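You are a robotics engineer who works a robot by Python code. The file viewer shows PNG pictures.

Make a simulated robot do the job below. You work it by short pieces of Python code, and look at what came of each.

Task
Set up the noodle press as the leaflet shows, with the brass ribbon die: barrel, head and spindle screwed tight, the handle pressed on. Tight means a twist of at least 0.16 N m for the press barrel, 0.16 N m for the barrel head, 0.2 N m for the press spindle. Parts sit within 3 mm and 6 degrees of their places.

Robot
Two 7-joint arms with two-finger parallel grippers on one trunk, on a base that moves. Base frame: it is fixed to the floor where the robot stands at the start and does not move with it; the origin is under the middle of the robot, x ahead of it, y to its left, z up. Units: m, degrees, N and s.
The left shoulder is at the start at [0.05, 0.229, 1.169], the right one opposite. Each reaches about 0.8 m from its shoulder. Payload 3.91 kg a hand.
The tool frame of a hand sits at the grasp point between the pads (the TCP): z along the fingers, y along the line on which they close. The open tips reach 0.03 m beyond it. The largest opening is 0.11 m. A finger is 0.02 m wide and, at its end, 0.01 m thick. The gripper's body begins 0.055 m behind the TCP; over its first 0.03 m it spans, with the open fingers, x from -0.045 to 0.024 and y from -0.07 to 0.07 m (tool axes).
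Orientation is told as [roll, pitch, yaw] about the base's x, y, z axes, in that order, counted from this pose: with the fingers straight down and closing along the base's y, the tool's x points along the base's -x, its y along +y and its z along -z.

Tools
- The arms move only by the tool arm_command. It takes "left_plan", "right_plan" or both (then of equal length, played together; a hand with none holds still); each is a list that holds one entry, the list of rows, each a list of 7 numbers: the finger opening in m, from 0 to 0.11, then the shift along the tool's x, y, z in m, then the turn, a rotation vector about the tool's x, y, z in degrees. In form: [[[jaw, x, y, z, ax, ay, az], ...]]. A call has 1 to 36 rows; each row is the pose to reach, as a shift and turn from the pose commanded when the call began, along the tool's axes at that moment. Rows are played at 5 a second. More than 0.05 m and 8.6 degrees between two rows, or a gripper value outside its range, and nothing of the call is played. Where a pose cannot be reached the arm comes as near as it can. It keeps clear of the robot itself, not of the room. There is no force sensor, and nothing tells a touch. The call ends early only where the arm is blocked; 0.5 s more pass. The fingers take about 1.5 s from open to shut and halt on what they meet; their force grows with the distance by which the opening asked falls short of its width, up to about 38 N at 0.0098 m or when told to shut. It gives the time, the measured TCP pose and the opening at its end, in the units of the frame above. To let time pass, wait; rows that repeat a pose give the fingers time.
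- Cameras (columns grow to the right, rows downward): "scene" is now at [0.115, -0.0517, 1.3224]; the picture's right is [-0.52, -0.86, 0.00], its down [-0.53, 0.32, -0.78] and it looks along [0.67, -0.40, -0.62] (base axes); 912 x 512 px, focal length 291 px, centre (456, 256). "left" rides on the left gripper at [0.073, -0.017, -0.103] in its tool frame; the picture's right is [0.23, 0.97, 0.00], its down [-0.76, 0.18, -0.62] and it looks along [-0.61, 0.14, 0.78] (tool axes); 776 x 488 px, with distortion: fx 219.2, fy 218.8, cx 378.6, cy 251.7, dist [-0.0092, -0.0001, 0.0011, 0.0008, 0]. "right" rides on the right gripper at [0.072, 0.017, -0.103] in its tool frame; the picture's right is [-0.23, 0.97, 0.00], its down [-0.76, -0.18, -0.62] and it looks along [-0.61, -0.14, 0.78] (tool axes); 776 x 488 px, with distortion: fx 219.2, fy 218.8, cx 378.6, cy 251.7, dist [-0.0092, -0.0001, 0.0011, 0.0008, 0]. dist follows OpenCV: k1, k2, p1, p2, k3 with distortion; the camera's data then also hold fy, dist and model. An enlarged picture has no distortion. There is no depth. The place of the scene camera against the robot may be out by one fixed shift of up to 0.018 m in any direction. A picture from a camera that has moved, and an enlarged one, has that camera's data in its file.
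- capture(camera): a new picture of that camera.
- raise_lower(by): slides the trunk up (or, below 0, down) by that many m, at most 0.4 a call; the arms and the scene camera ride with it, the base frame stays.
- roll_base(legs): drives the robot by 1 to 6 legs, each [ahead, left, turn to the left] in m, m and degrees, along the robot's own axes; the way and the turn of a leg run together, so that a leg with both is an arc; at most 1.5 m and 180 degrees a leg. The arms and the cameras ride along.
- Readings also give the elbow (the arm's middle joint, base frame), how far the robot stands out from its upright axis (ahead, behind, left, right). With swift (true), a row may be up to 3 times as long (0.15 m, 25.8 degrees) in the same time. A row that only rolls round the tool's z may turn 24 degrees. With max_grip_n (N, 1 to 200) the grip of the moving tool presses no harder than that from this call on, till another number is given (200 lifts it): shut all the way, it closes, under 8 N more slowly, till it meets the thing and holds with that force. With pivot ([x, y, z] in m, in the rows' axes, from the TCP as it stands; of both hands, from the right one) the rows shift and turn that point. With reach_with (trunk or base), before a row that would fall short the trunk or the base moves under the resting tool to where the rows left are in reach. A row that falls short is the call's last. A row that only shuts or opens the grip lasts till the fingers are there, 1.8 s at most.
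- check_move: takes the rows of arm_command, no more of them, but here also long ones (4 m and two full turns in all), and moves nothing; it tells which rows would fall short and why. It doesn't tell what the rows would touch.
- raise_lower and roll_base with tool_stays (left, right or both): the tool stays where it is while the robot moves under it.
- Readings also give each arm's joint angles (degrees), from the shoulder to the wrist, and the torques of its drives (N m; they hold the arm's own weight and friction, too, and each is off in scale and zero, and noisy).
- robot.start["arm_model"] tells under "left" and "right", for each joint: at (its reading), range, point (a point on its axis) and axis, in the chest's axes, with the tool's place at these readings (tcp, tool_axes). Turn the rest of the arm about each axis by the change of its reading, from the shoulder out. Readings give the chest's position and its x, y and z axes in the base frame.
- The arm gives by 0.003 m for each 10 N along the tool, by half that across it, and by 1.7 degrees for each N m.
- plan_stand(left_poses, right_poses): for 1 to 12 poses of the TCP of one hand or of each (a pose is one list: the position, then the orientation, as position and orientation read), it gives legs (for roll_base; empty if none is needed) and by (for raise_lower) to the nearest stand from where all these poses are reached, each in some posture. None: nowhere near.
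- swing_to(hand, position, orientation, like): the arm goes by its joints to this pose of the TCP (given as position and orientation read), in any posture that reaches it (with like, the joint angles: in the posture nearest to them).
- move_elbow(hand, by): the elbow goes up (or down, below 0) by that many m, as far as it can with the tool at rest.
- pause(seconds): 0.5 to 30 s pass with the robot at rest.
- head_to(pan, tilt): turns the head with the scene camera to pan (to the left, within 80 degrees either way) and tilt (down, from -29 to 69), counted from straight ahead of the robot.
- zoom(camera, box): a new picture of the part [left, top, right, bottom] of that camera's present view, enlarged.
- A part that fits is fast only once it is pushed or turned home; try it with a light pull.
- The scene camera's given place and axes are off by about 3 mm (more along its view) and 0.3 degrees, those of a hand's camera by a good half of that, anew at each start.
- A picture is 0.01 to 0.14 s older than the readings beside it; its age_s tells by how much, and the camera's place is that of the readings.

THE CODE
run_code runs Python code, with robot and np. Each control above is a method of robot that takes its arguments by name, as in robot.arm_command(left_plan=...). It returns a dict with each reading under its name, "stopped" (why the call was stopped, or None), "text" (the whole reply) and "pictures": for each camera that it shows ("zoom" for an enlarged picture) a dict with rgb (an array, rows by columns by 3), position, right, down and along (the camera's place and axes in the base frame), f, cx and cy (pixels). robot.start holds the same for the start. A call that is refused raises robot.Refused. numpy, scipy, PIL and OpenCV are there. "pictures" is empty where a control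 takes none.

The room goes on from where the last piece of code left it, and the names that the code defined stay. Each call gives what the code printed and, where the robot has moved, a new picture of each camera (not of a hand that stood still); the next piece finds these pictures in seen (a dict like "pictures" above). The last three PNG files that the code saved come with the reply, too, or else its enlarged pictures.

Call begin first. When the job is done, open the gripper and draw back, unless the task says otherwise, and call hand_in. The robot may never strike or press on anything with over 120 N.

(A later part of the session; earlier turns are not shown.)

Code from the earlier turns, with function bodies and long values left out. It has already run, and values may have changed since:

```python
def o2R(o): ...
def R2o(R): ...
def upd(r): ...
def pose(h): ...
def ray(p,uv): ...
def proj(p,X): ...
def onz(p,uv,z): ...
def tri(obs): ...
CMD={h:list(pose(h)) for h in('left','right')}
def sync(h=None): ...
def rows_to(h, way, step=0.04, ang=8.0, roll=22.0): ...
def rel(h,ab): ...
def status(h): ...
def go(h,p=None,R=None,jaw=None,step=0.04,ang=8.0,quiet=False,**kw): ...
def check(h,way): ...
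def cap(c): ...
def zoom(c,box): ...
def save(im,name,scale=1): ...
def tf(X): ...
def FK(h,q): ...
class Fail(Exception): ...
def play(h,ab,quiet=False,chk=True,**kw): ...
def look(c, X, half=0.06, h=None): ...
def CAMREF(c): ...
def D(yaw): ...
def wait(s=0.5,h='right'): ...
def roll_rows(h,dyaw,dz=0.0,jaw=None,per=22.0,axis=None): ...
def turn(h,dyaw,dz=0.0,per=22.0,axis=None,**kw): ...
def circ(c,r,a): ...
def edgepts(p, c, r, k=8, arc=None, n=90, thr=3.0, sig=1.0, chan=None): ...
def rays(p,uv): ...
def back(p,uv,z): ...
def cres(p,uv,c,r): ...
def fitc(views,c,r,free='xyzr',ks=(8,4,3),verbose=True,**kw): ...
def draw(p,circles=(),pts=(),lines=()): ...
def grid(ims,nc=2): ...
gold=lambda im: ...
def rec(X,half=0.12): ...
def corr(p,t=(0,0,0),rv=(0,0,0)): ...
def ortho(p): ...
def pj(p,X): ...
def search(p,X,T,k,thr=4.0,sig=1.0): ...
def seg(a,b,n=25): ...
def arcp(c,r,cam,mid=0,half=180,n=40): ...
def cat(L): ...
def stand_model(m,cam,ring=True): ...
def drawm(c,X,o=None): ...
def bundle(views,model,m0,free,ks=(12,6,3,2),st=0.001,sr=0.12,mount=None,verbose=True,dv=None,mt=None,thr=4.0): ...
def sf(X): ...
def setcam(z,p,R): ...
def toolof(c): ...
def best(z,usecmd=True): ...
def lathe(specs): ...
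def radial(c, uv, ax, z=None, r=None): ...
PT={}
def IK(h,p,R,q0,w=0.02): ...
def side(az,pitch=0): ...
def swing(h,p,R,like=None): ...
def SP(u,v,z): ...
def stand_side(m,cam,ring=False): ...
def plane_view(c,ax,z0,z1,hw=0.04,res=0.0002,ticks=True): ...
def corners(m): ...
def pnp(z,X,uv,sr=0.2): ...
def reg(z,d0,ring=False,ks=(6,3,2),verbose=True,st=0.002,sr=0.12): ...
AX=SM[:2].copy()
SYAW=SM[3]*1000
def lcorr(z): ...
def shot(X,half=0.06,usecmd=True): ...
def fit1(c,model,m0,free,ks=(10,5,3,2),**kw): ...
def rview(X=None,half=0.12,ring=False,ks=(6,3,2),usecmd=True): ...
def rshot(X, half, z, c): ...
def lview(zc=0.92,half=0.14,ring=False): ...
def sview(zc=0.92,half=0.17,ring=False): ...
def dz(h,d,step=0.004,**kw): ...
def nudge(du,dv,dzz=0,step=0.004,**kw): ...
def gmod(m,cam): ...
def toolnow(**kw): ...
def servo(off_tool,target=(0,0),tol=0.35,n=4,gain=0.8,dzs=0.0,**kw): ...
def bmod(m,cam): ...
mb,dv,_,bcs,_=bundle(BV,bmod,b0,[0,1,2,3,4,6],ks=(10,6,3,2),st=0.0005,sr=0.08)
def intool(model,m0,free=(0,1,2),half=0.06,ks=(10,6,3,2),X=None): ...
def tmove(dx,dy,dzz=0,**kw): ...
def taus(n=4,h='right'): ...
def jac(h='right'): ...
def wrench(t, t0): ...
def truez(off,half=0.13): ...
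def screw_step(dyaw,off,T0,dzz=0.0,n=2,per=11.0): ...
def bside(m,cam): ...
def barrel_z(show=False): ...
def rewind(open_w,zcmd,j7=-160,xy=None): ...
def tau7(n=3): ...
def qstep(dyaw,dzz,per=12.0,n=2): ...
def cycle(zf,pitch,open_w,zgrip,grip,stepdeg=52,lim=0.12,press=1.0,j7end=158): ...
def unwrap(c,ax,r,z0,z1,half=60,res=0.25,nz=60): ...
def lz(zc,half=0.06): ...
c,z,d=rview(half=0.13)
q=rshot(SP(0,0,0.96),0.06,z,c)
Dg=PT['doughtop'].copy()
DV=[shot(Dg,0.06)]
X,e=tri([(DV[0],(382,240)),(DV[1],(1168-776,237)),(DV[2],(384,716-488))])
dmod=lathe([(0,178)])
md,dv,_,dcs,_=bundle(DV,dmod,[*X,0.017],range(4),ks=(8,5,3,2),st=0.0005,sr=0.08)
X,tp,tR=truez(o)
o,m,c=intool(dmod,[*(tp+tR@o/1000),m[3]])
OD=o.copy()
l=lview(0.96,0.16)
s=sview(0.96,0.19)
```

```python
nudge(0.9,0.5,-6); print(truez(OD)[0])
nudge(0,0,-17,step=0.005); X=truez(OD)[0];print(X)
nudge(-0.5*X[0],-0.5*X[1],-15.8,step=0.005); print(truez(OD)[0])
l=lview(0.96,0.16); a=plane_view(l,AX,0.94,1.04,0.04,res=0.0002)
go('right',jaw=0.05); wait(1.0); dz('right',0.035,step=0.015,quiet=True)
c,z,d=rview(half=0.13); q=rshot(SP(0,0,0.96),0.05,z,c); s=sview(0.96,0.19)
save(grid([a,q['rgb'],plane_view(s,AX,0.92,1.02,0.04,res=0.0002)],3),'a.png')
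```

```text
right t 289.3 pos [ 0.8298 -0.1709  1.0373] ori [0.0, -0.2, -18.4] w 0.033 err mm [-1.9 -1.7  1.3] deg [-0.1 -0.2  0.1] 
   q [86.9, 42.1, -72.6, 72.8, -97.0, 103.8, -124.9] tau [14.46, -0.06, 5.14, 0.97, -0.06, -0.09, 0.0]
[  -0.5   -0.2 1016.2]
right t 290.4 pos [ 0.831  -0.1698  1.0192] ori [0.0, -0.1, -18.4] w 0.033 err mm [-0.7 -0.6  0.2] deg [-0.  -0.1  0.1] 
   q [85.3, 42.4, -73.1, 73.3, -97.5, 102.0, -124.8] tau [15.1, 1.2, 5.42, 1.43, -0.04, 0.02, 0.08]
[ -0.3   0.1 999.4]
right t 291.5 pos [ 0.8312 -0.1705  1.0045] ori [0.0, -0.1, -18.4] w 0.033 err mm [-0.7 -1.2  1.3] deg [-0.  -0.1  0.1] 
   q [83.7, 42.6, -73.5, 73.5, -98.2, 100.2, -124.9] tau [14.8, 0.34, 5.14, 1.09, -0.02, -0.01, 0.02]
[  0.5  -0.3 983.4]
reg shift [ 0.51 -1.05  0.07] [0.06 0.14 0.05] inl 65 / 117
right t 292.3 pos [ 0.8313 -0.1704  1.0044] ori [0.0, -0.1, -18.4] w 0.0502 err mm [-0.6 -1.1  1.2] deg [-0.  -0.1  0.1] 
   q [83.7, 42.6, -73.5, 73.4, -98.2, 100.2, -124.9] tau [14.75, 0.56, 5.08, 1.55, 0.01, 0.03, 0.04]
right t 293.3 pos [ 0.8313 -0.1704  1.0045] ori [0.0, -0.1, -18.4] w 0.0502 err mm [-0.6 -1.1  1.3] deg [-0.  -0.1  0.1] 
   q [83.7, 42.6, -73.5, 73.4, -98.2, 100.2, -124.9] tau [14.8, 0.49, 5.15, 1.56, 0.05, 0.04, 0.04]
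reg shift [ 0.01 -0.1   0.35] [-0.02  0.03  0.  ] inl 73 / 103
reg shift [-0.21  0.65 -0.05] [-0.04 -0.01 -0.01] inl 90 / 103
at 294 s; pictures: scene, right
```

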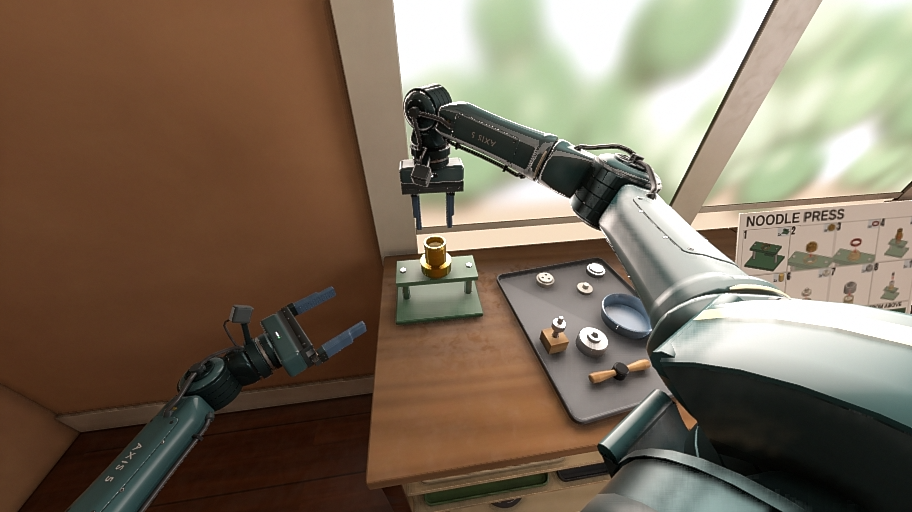

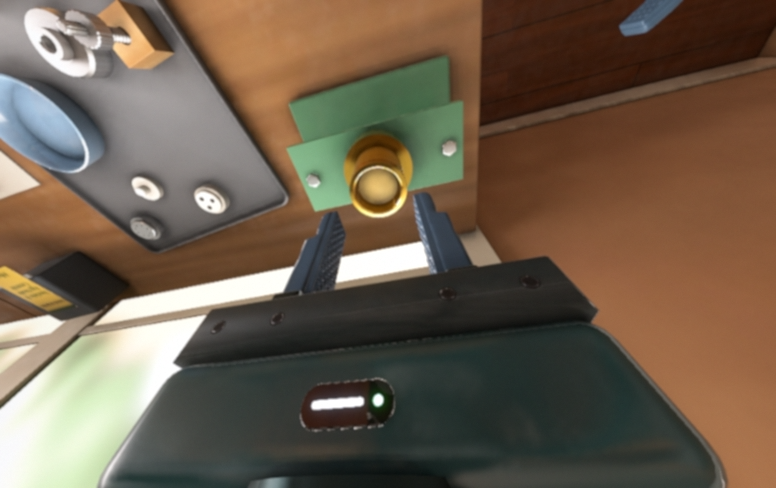

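```python
mm=fit1(q,lathe([(180,100)]),[*AX,0.959,md[3]],[0,1,2],ks=(14,8,4,2)); print('dough top',sf(mm[:3]))
save(grid([a,drawm(q,lathe([(180,100)])(mm,q['position'])[0]),plane_view(s,AX,0.92,1.02,0.04,res=0.0002)],3),'dough_in.png')
Pi=PT['piston'].copy()
go('right',[0.75,-0.35,1.04],quiet=True)
go('right',[Pi[0],Pi[1],0.97],D(SYAW),jaw=0.04,quiet=True)
go('right',[Pi[0],Pi[1],0.90],step=0.02)
PV=[shot(Pi-[0,0,.008],0.05)]
turn('right',-90,quiet=True);PV.append(shot(Pi-[0,0,.008],0.05))
turn('right',-90,quiet=True);PV.append(shot(Pi-[0,0,.008],0.05))
turn('right',180,quiet=True);PV.append(shot(Pi-[0,0,.008],0.05))
l=lcorr(look('left',Pi,0.12))
save(grid([g['rgb'] for g in PV]+[plane_view(l,Pi,0.80,0.88,0.05,res=0.00017)]),'piston.png')
```

```text
m [ 830.98 -169.32  957.94   16.77] n [21] mad px 0.59 
dough top [[  0.2   0.1 957.9]]
right t 298.9 pos [ 0.6916 -0.5119  0.9013] ori [-0.1, 0.2, -18.6] w 0.0438 err mm [-0.6  0.1  1.3] deg [-0.   0.2 -0.1] 
   q [64.4, 85.1, -75.6, 73.1, -88.9, 79.1, -166.4] tau [7.3, 5.87, 5.35, 0.1, -0.04, 0.12, 0.01]
at 305 s; pictures: scene, right, piston.png
```

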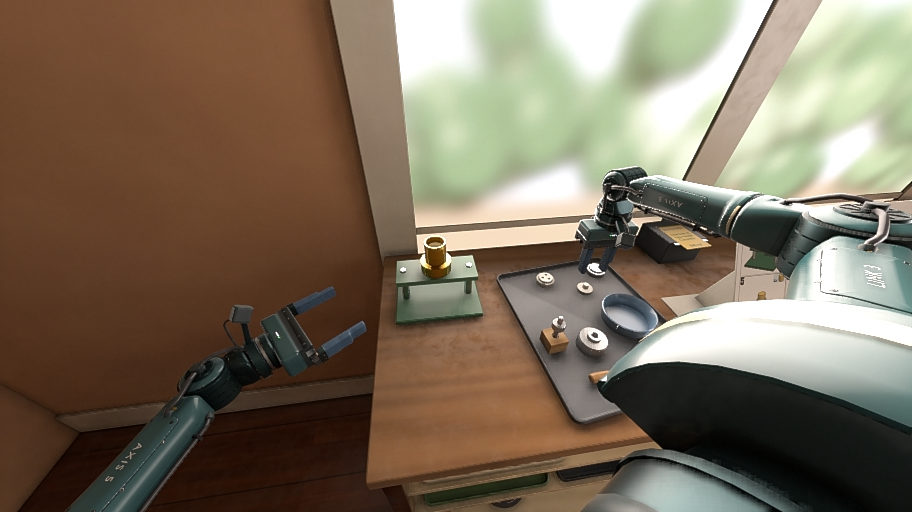

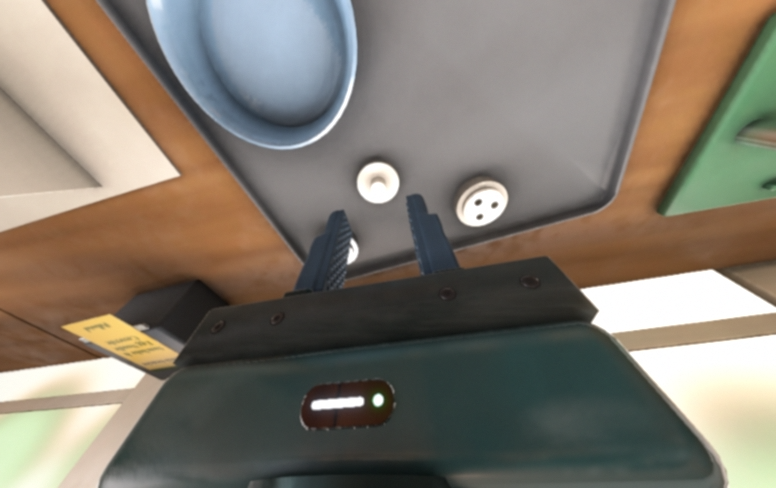

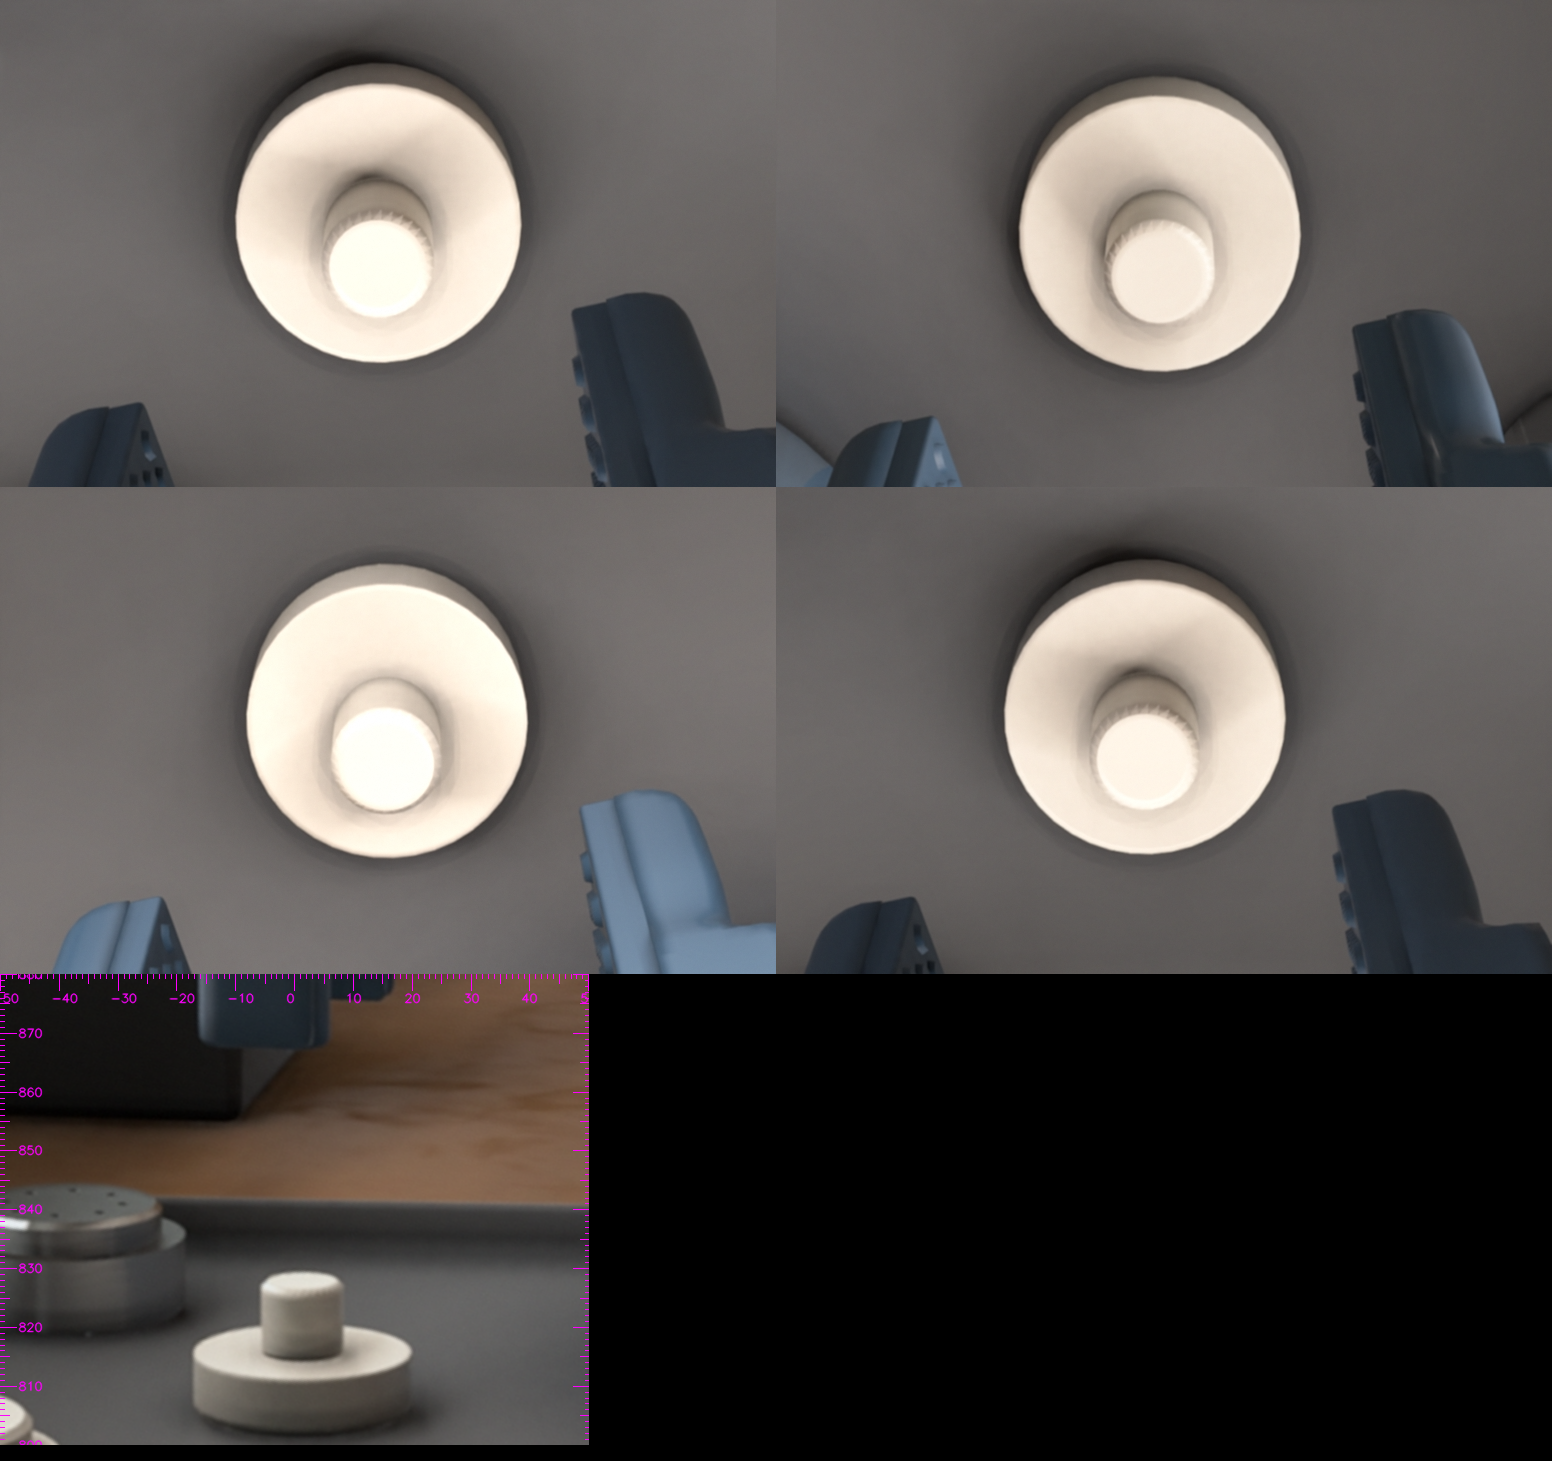

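```python
X,e=tri([(PV[0],(379,223)),(PV[1],(1160-776,234)),(PV[2],(387,721-488))]);print(X,e)
pmod=lathe([(180,135)])
mp,dv,_,pcs,_=bundle(PV,pmod,[*X,0.0185],range(4),ks=(8,5,3,2),st=0.0005,sr=0.08)
mp[3]=0.0185
m=fit1(PV[3],pmod,mp,[0,1,2])
go('right',[m[0]+0.0005,m[1],0.851],jaw=0.034,step=0.015)
o,m,c=intool(pmod,m,half=0.05)
l=lcorr(look('left',m[:3],0.12))
save(grid([drawm(c,pmod(m,c['position'])[0]),plane_view(l,m,0.80,0.86,0.04,res=0.00013)]),'a.png')
```

```text
[ 0.6918 -0.5121  0.8137] [0.0002581385274655067, 0.0002254186088867209, 0.00040081834427067495]
m [ 691.59 -512.06  816.5    18.42] n [36, 35, 36, 36] mad px 0.1 
m [ 691.82 -512.4   815.53   18.5 ] n [36] mad px 0.11 
right t 305.9 pos [ 0.691  -0.5132  0.8505] ori [0.1, 0.1, -18.4] w 0.0333 err mm [-1.3 -0.8 -0.5] deg [0.1 0.1 0.1] 
   q [49.6, 81.8, -66.3, 69.6, -89.4, 72.9, -167.8] tau [7.63, 8.89, 4.91, 0.1, -0.07, 0.05, 0.08]
m [ 690.9  -512.52  815.69   18.5 ] n [30] mad px 0.1 
in tool [ 0.8   0.38 35.22]
at 306 s; pictures: scene, right, a.png
```

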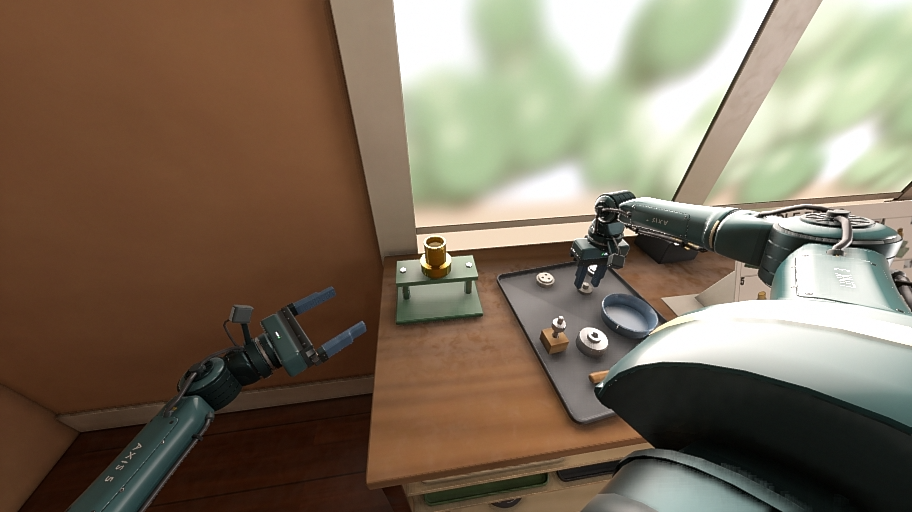

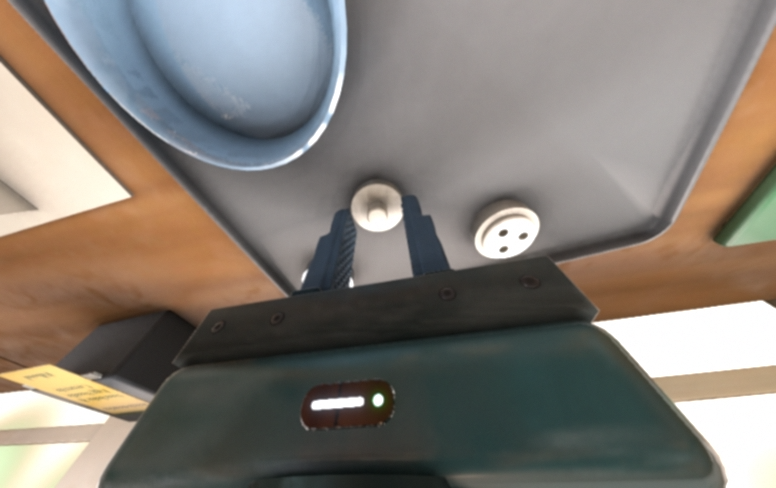

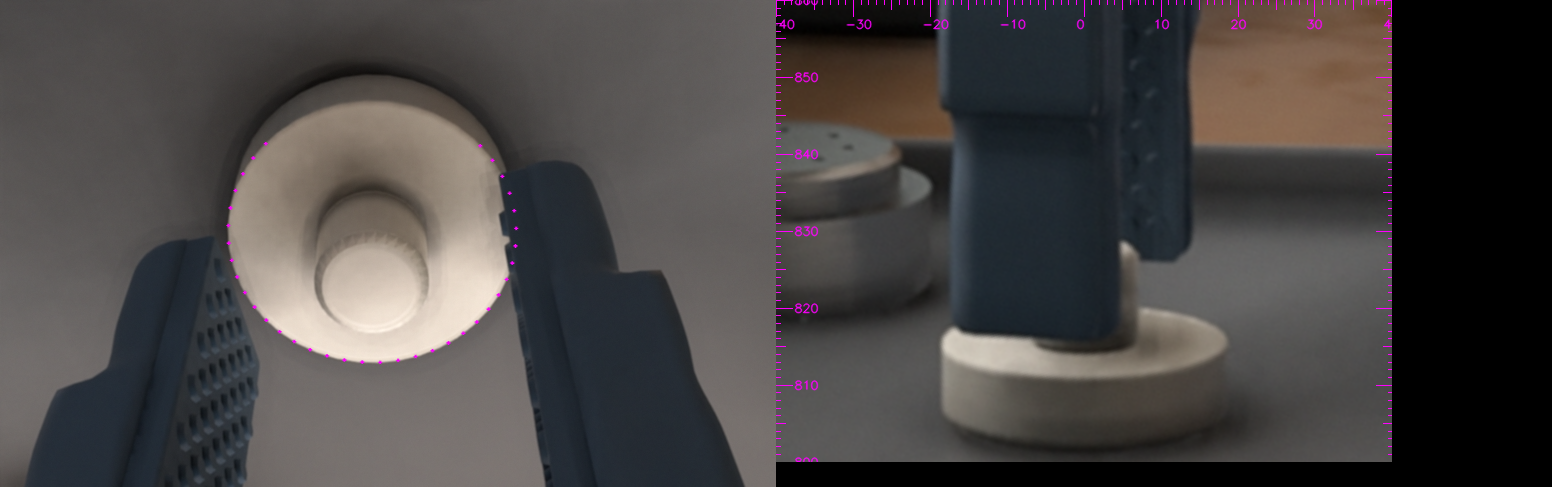

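```python
tmove(0.6,0.1,1.5,quiet=True)
go('right',jaw=0.0,max_grip_n=12); wait(0.5)
pmod2=lambda m,cam: cat([arcp(m[:3],m[3],cam,0,55,30),arcp(m[:3],m[3],cam,180,35,20)])
o,m,c=intool(pmod2,m,half=0.05,ks=(6,3,2))
dz('right',0.015,step=0.008,quiet=True)
go('right',[m[0],m[1],0.97],step=0.03,quiet=True)
go('right',[0.75,-0.35,1.05],step=0.03,quiet=True)
go('right',[*AX,1.05],step=0.03,quiet=True)
go('right',[*AX,1.021],step=0.01)
X,tp,tR=truez(o); print(X)
o,m,c=intool(pmod2,[*(tp+tR@o/1000),m[3]],ks=(6,3,2),half=0.05); OP=o.copy()
l=lview(0.96,0.16); s=sview(0.96,0.19)
save(grid([plane_view(l,AX,0.95,1.02,0.035,res=0.00014),plane_view(s,AX,0.95,1.02,0.035,res=0.00014),drawm(c,pmod2(m,c['position'])[0])]),'a.png')
```

```text
right t 308.5 pos [ 0.6903 -0.514   0.8501] ori [-0.2, -0.1, -18.4] w 0.0126 err mm [-1.5 -1.9  0.6] deg [-0.2 -0.   0.1] 
   q [49.4, 82.0, -66.3, 70.0, -89.3, 72.6, -167.5] tau [7.08, 8.49, 4.99, 0.35, -0.01, 0.02, 0.06]
right t 309.0 pos [ 0.6903 -0.514   0.8501] ori [-0.2, -0.1, -18.4] w 0.0126 err mm [-1.5 -1.9  0.6] deg [-0.2 -0.   0.1] 
   q [49.4, 82.0, -66.3, 70.0, -89.3, 72.6, -167.5] tau [7.02, 8.71, 4.9, 0.36, -0.01, 0.04, 0.06]
m [ 691.38 -512.47  815.37   18.5 ] n [40] mad px 0.1 
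in tool [-0.19  0.14 34.46]
right t 315.8 pos [ 0.8302 -0.1711  1.0233] ori [-0.2, 0.0, -18.4] w 0.0131 err mm [-0.5 -1.7  2.3] deg [-0.2  0.1  0.1] 
   q [83.8, 42.1, -70.2, 73.3, -99.1, 103.6, -125.0] tau [14.71, 0.28, 5.02, 1.28, 0.03, -0.04, 0.06]
[ -0.5  -1.1 987.4]
m [ 830.33 -170.62  987.54   18.5 ] n [31] mad px 0.14 
in tool [-0.15  0.23 34.28]
reg shift [ 0.54 -0.95  0.15] [0.07 0.16 0.05] inl 69 / 117
reg shift [-0.07  0.66 -0.02] [-0.04  0.   -0.01] inl 91 / 103
at 316 s; pictures: scene, right, a.png
```

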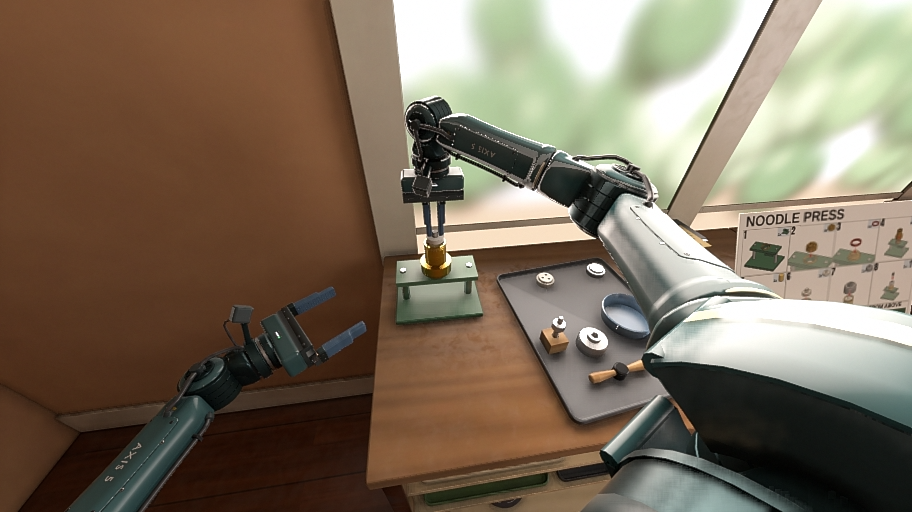

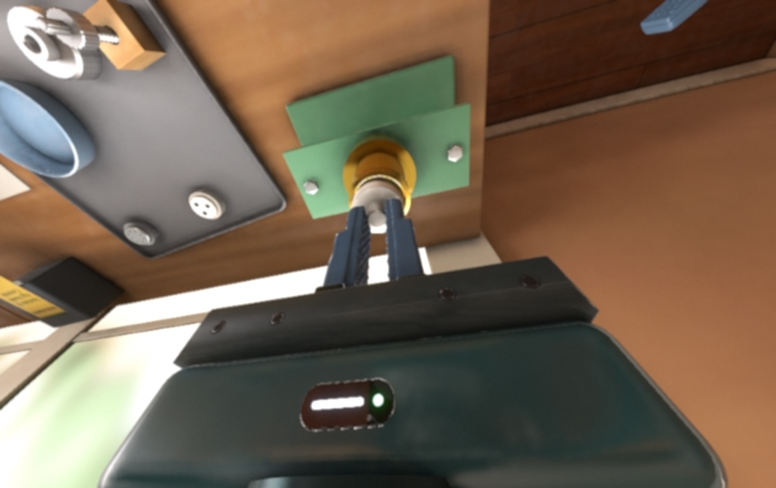

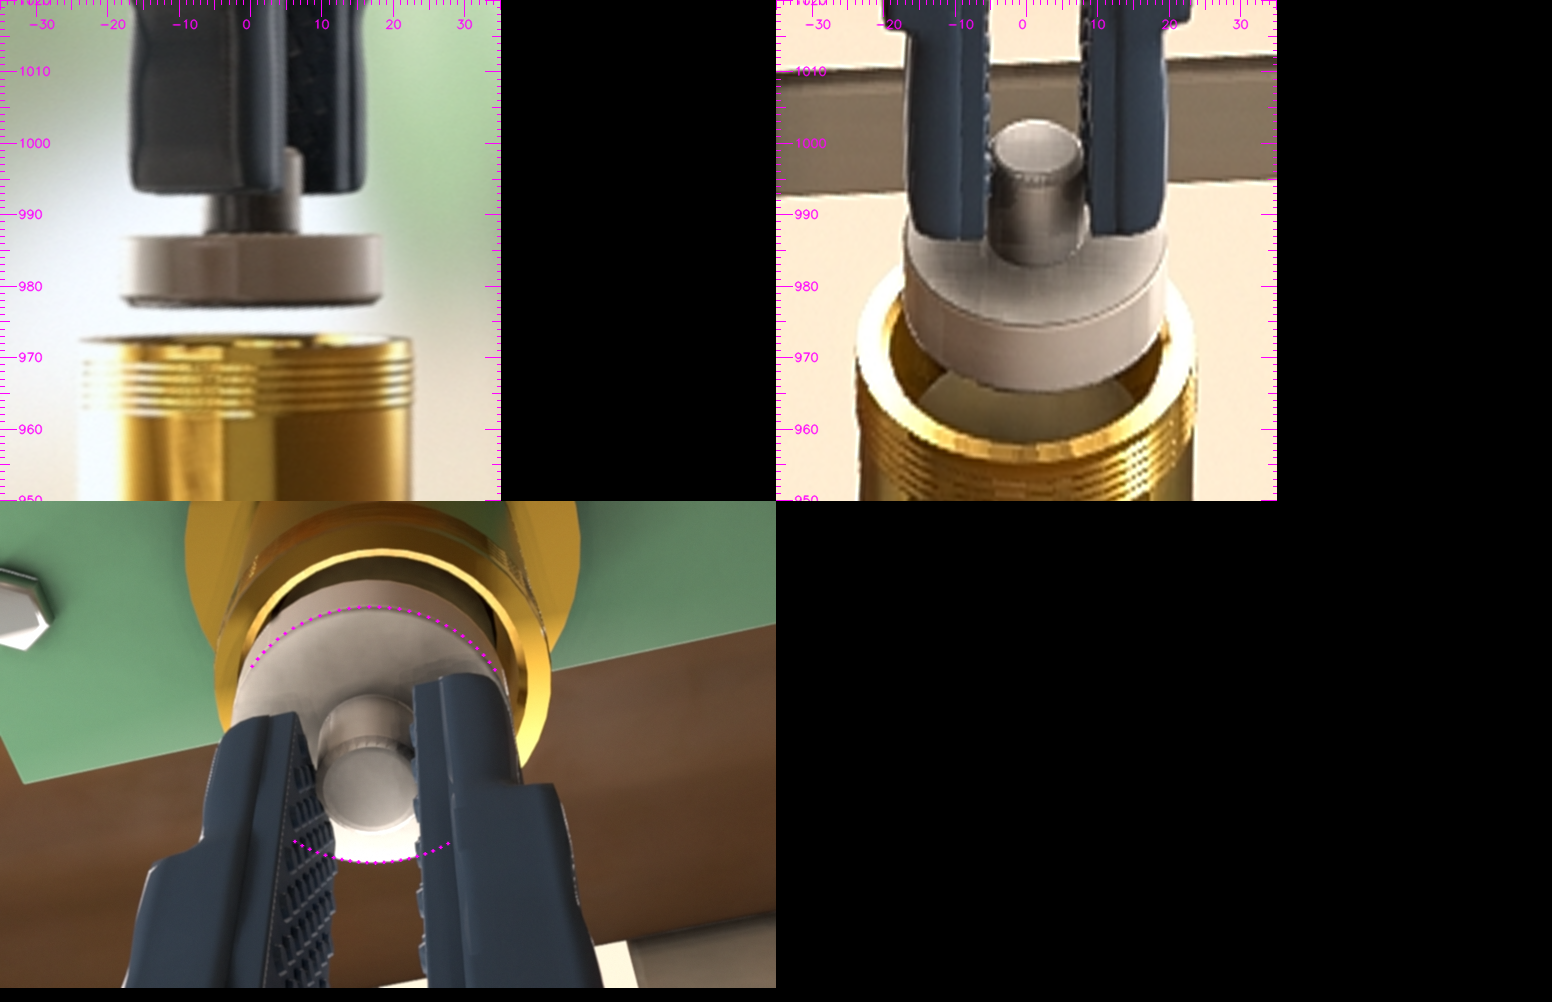

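```python
def servo(off,target=(0,0),tol=0.35,n=4,gain=0.7):
    for i in range(n+1):
        X,tp,tR=truez(off); e=X[:2]-np.array(target)
        print('  part',X,'true-cmd z %.1f'%((tp[2]-CMD['right'][0][2])*1000),'tilt',np.round(R2o(tR)[:2],2))
        if np.linalg.norm(e)<tol or i==n: return X
        nudge(-gain*e[0],-gain*e[1],0,quiet=True)
nudge(0.2,0.8,-2.5,quiet=True); X=servo(OP,(-0.1,0.1))
nudge(0,0,-6,step=0.002,quiet=True); X=servo(OP,(-0.1,0.1),tol=0.5,n=1)
if X[2]<981:
    nudge(0,0,968.6-X[2],step=0.002); X=servo(OP,n=0)
l=lview(0.96,0.16); s=sview(0.96,0.19)
save(grid([plane_view(l,AX,0.95,1.02,0.035,res=0.00014),plane_view(s,AX,0.95,1.02,0.035,res=0.00014)]),'a.png')
```

```text
part [ -0.3   0.3 985.6] true-cmd z 1.3 tilt [-0.14  0.05]
  part [ -0.2   0.6 980. ] true-cmd z 1.8 tilt [-0.11  0.05]
  part [ -0.2  -0.5 978.9] true-cmd z 0.7 tilt [-0.08  0.07]
right t 319.2 pos [ 0.8306 -0.1694  1.0049] ori [0.0, 0.0, -18.4] w 0.0131 err mm [-0.5 -0.4  2.7] deg [ 0.  -0.   0.1] 
   q [82.1, 42.2, -70.7, 73.6, -99.8, 101.6, -124.9] tau [13.35, 1.18, 4.64, 1.56, 0.0, -0.05, 0.06]
  part [ -0.5   0.2 970.1] true-cmd z 2.2 tilt [-0.06 -0.02]
reg shift [ 0.5  -0.98 -0.04] [0.05 0.15 0.06] inl 67 / 117
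reg shift [-0.12  0.62  0.03] [-0.04 -0.   -0.01] inl 91 / 103
at 319 s; pictures: scene, right, a.png
```

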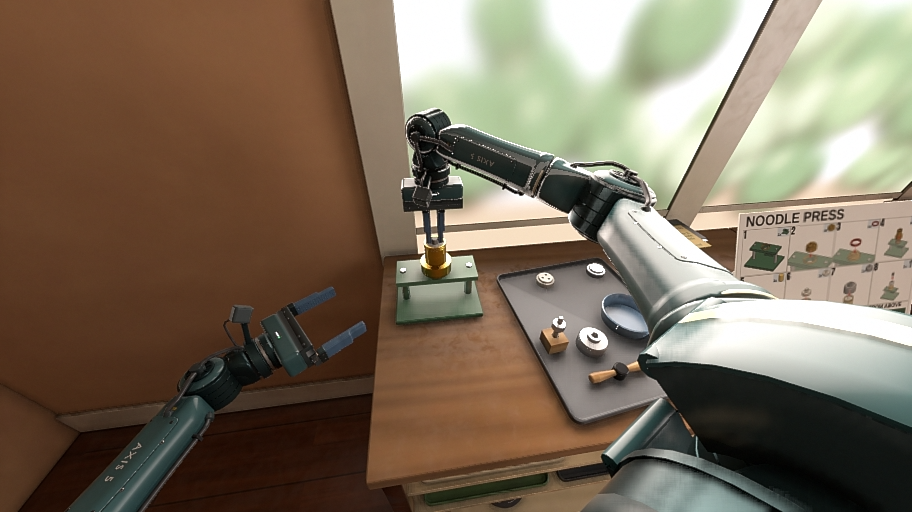

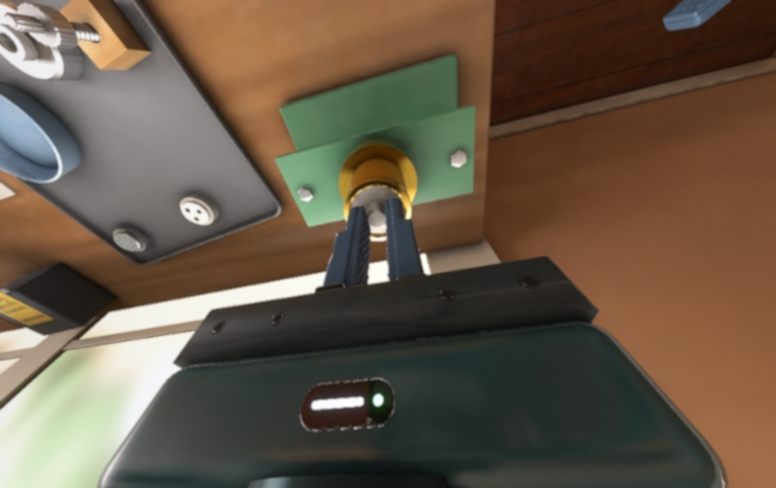

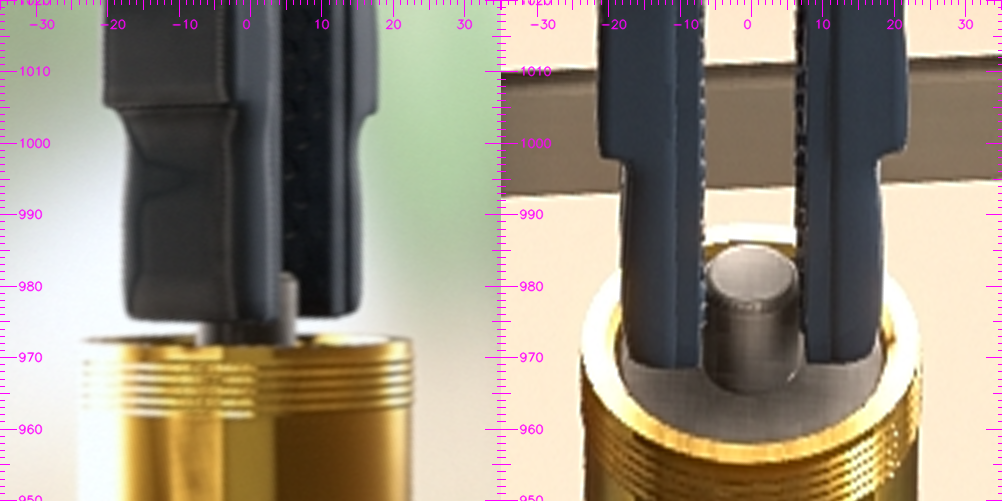

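```python
go('right',jaw=0.036); wait(0.5); dz('right',0.035,step=0.012,quiet=True)
c,z,d=rview(half=0.13); q=rshot(SP(0,0,0.968),0.045,z,c); l=lview(0.96,0.16); s=sview(0.96,0.19)
mm=fit1(q,lathe([(180,70)]),[*AX,0.968,0.0185],[0,1,2],ks=(8,4,2)); print('disc top',sf(mm[:3]))
save(grid([plane_view(l,AX,0.95,1.02,0.035,res=0.00014),plane_view(s,AX,0.95,1.02,0.035,res=0.00014),drawm(q,lathe([(180,70)])(mm,q['position'])[0])]),'a.png')
```

```text
right t 320.0 pos [ 0.8303 -0.1702  1.0016] ori [0.0, 0.0, -18.4] w 0.0358 err mm [-0.8 -1.2 -0.6] deg [ 0.  -0.   0.1] 
   q [82.0, 42.3, -70.7, 73.7, -99.8, 101.5, -124.8] tau [14.88, 0.78, 5.14, 1.45, 0.0, 0.02, 0.03]
right t 320.5 pos [ 0.8304 -0.1702  1.0018] ori [0.0, 0.0, -18.4] w 0.0358 err mm [-0.7 -1.2 -0.4] deg [ 0.  -0.   0.1] 
   q [82.0, 42.3, -70.7, 73.7, -99.8, 101.5, -124.8] tau [14.93, 0.79, 5.11, 1.51, 0.0, 0.04, 0.03]
reg shift [ 0.17 -0.24  0.24] [-0.03  0.04  0.  ] inl 74 / 103
reg shift [ 0.55 -1.01  0.07] [0.06 0.15 0.05] inl 66 / 117
reg shift [-0.13  0.65  0.01] [-0.05  0.   -0.01] inl 91 / 103
m [ 830.36 -169.04  970.2    18.5 ] n [36] mad px 0.09 
disc top [[ -0.5   0.2 970.2]]
at 321 s; pictures: scene, right, a.png
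```

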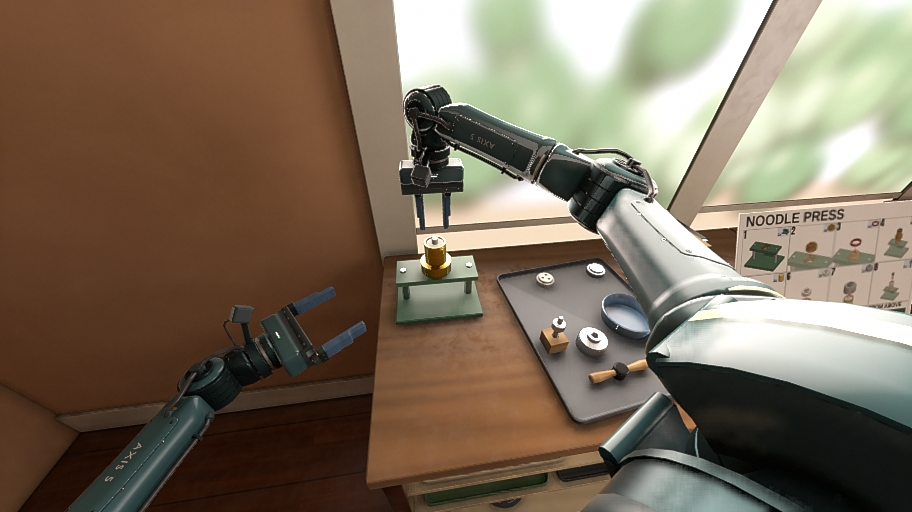

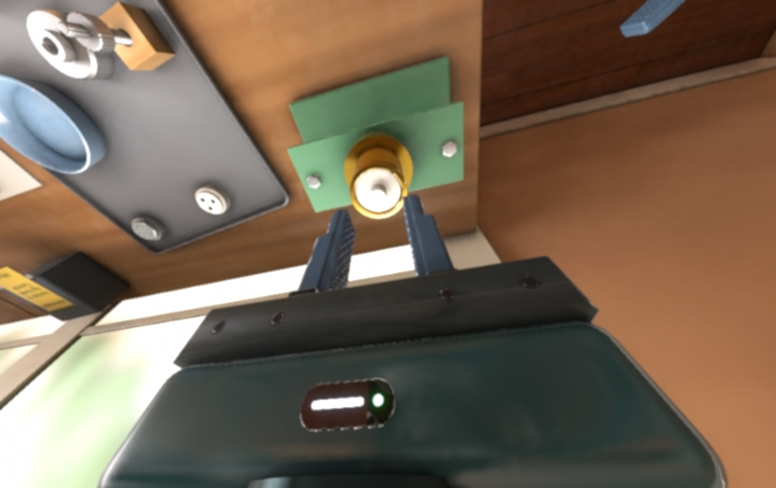

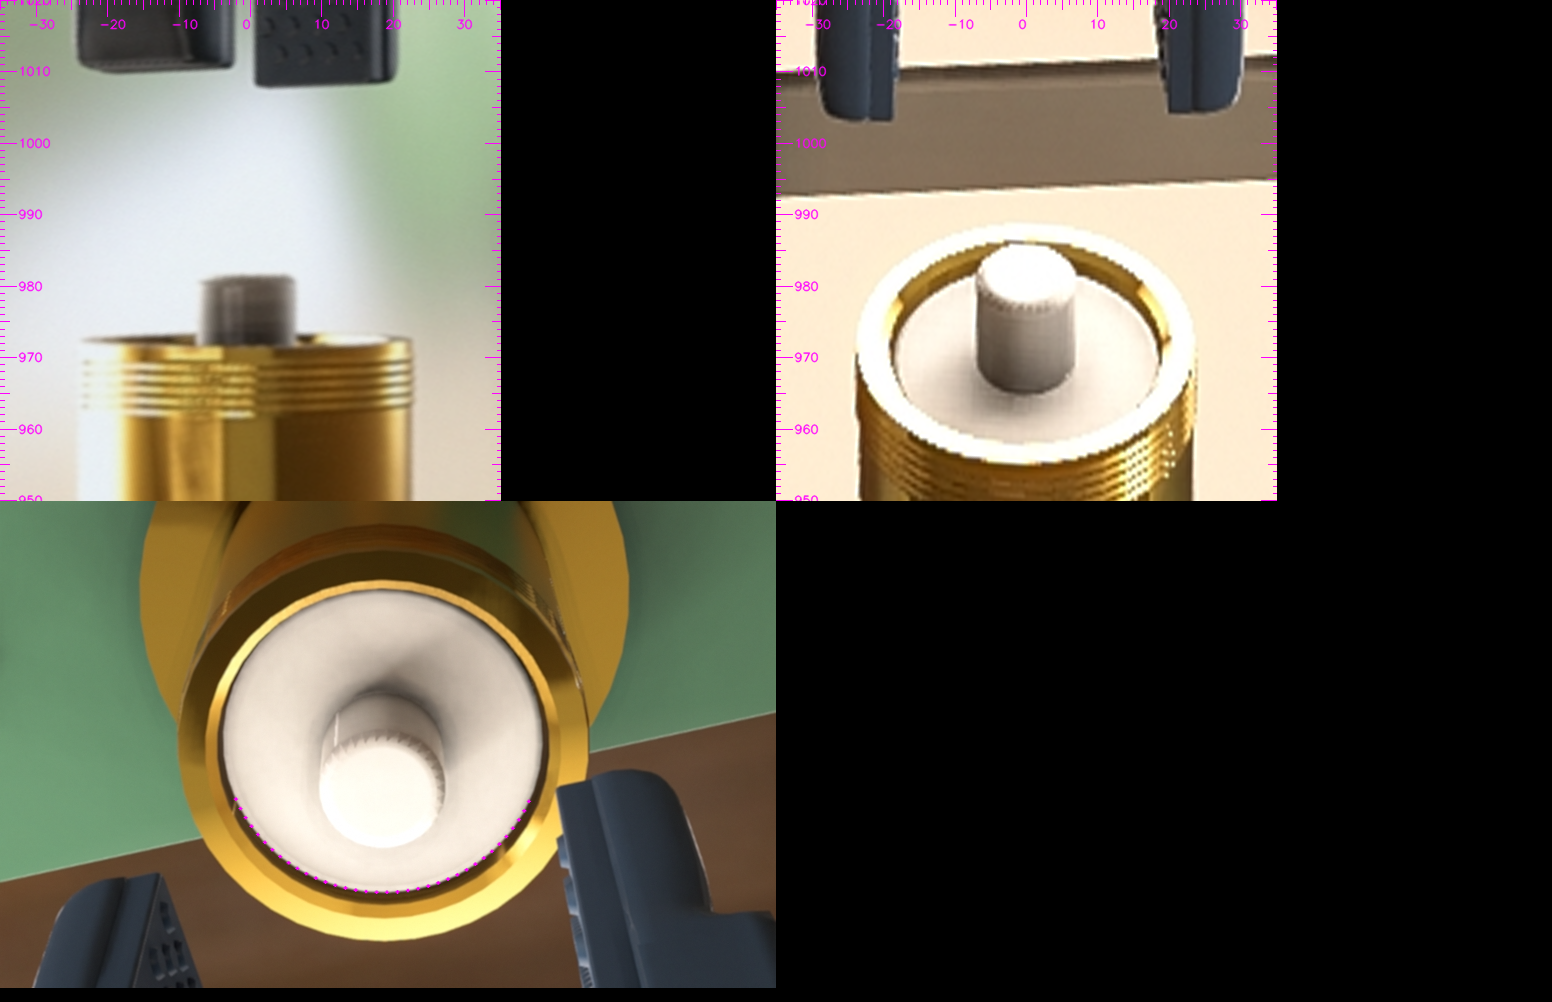

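```python
Hd=PT['headtop'].copy()
go('right',[0.70,-0.30,1.04],jaw=0.08,quiet=True)
go('right',[Hd[0],Hd[1],0.99],D(SYAW),quiet=True)
go('right',[Hd[0],Hd[1],0.935],step=0.02)
HV=[shot(Hd-[0,0,.012],0.06)]
turn('right',-90,quiet=True);HV.append(shot(Hd-[0,0,.012],0.06))
turn('right',-90,quiet=True);HV.append(shot(Hd-[0,0,.012],0.06))
turn('right',180,quiet=True);HV.append(shot(Hd-[0,0,.012],0.06))
save(grid([g['rgb'] for g in HV]),'a.png')
l=lcorr(look('left',Hd,0.12))
save(plane_view(l,Hd,0.795,0.87,0.05,res=0.00013),'b.png')
```

```text
right t 325.4 pos [ 0.5616 -0.4006  0.9367] ori [-0.1, 0.0, -18.3] w 0.08 err mm [-1.3  1.4  1.7] deg [-0.1  0.   0.2] 
   q [71.6, 109.3, -84.4, 119.9, -90.7, 76.9, -143.4] tau [2.07, 3.4, 4.99, 0.36, -0.05, -0.03, 0.09]
at 331 s; pictures: scene, right, a.png, b.png
```

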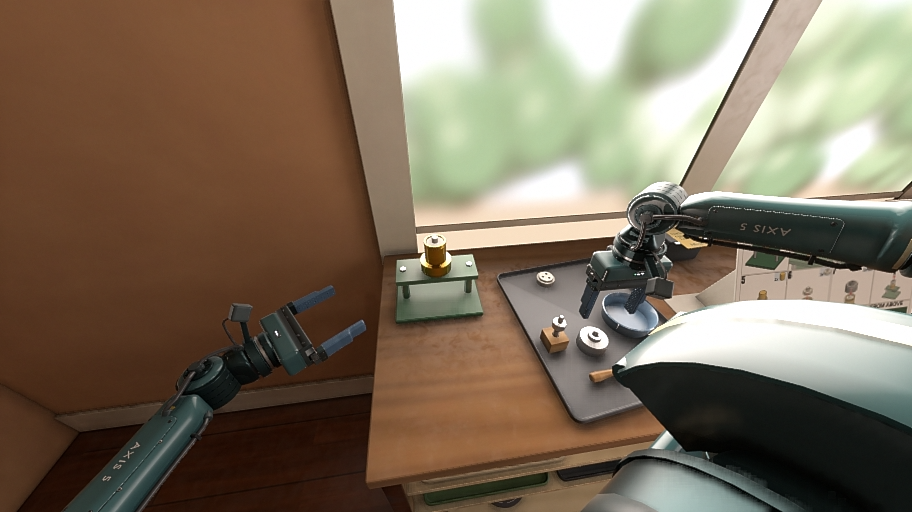

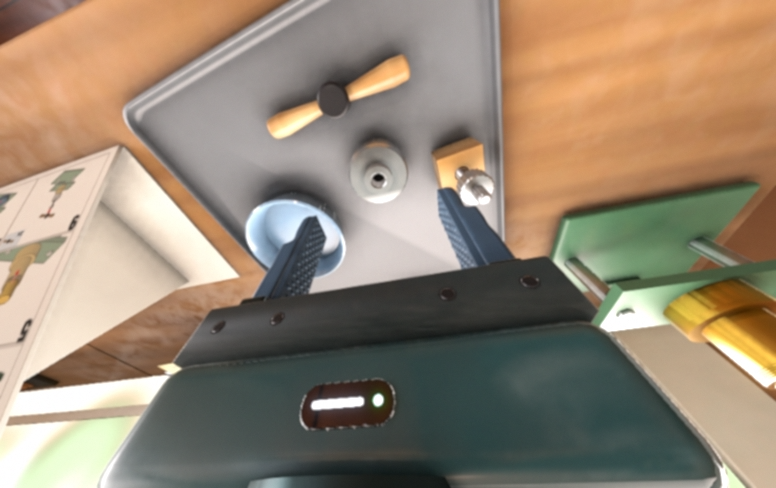

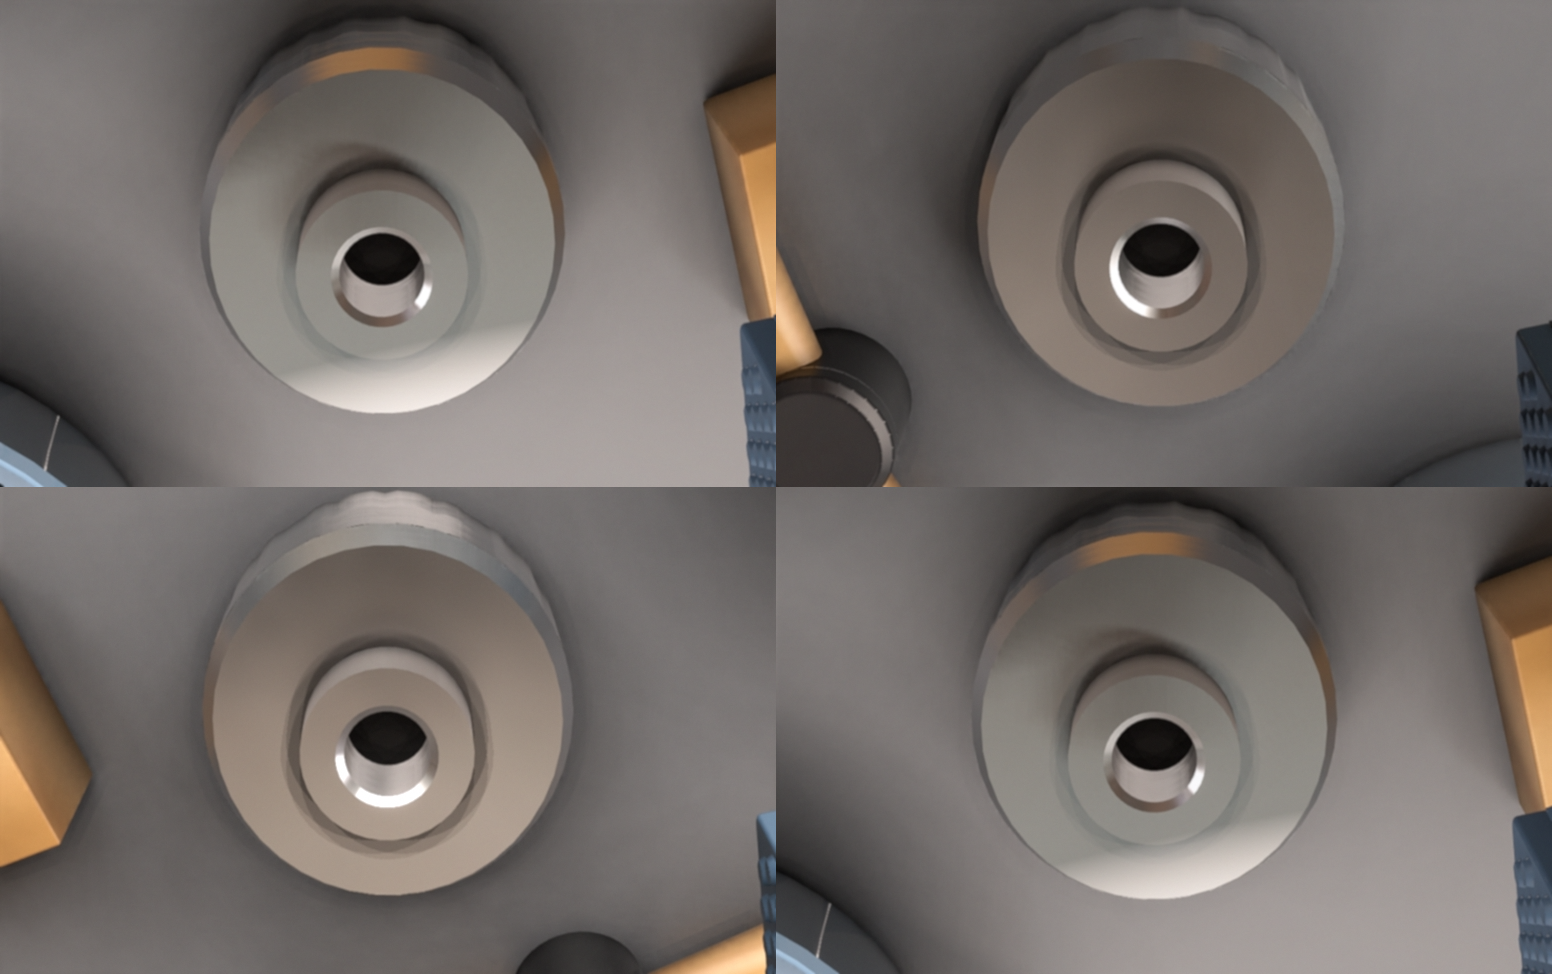

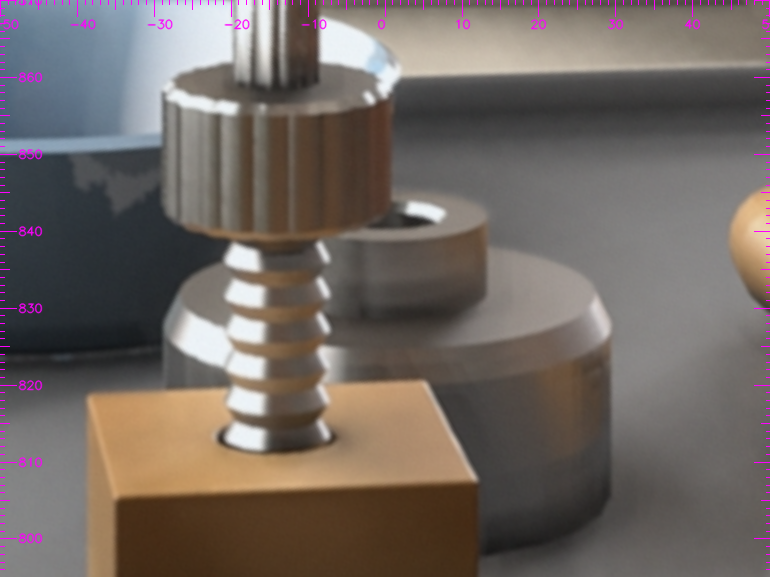

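```python
X,e=tri([(HV[0],(381,277)),(HV[1],(1160-776,268)),(HV[2],(387,756-488))]);print(X,e)
def hmod(m,cam): return cat([arcp(m[:3],m[3],cam,0,178,40),arcp([m[0],m[1],m[2]-m[5]],m[4],cam,0,178,50)])
mh,dv,_,hcs,_=bundle(HV,hmod,[*X,0.0076,0.027,0.010],range(6),ks=(6,4,3,2),st=0.0005,sr=0.08)
turn('right',-90,quiet=True); go('right',jaw=0.074,quiet=True)
go('right',[mh[0],mh[1],0.885],step=0.02,quiet=True)
o,m,c=intool(hmod,mh,ks=(10,6,3,2),X=mh[:3]-[0,0,.01])
tmove(o[0],o[1]-0.2,o[2]-1.0,step=0.012)
o,m,c=intool(hmod,m,ks=(10,6,3,2),X=mh[:3]-[0,0,.01])
l=lcorr(look('left',Hd,0.12))
save(grid([drawm(c,hmod(m,c['position'])[0]),plane_view(l,Hd,0.795,0.87,0.055,res=0.00015)]),'a.png')
```

```text
[ 0.5635 -0.4021  0.8422] [0.00028373088328339423, 0.00034955104111603167, 0.0005864610893228061]
m [ 563.37 -401.93  842.52    7.67   26.86    9.84] n [81, 79, 86, 83] mad px 0.14 
m [ 563.24 -401.36  841.98    7.67   26.86    9.84] n [80] mad px 0.13 
in tool [ 0.19  1.11 43.35]
right t 335.3 pos [ 0.563  -0.403   0.8442] ori [0.0, -0.2, -108.7] w 0.074 err mm [-1.3 -1.   1.5] deg [-0.2  0.1 -0.2] 
   q [65.8, 102.3, -96.5, 114.4, -98.5, 60.5, -50.1] tau [2.83, 4.85, 4.58, 0.9, -0.06, -0.02, 0.04]
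m [ 563.61 -402.57  843.08    7.67   26.86    9.84] n [74] mad px 0.18 
in tool [-0.02 -0.1   0.57]
at 335 s; pictures: scene, right, a.png
```

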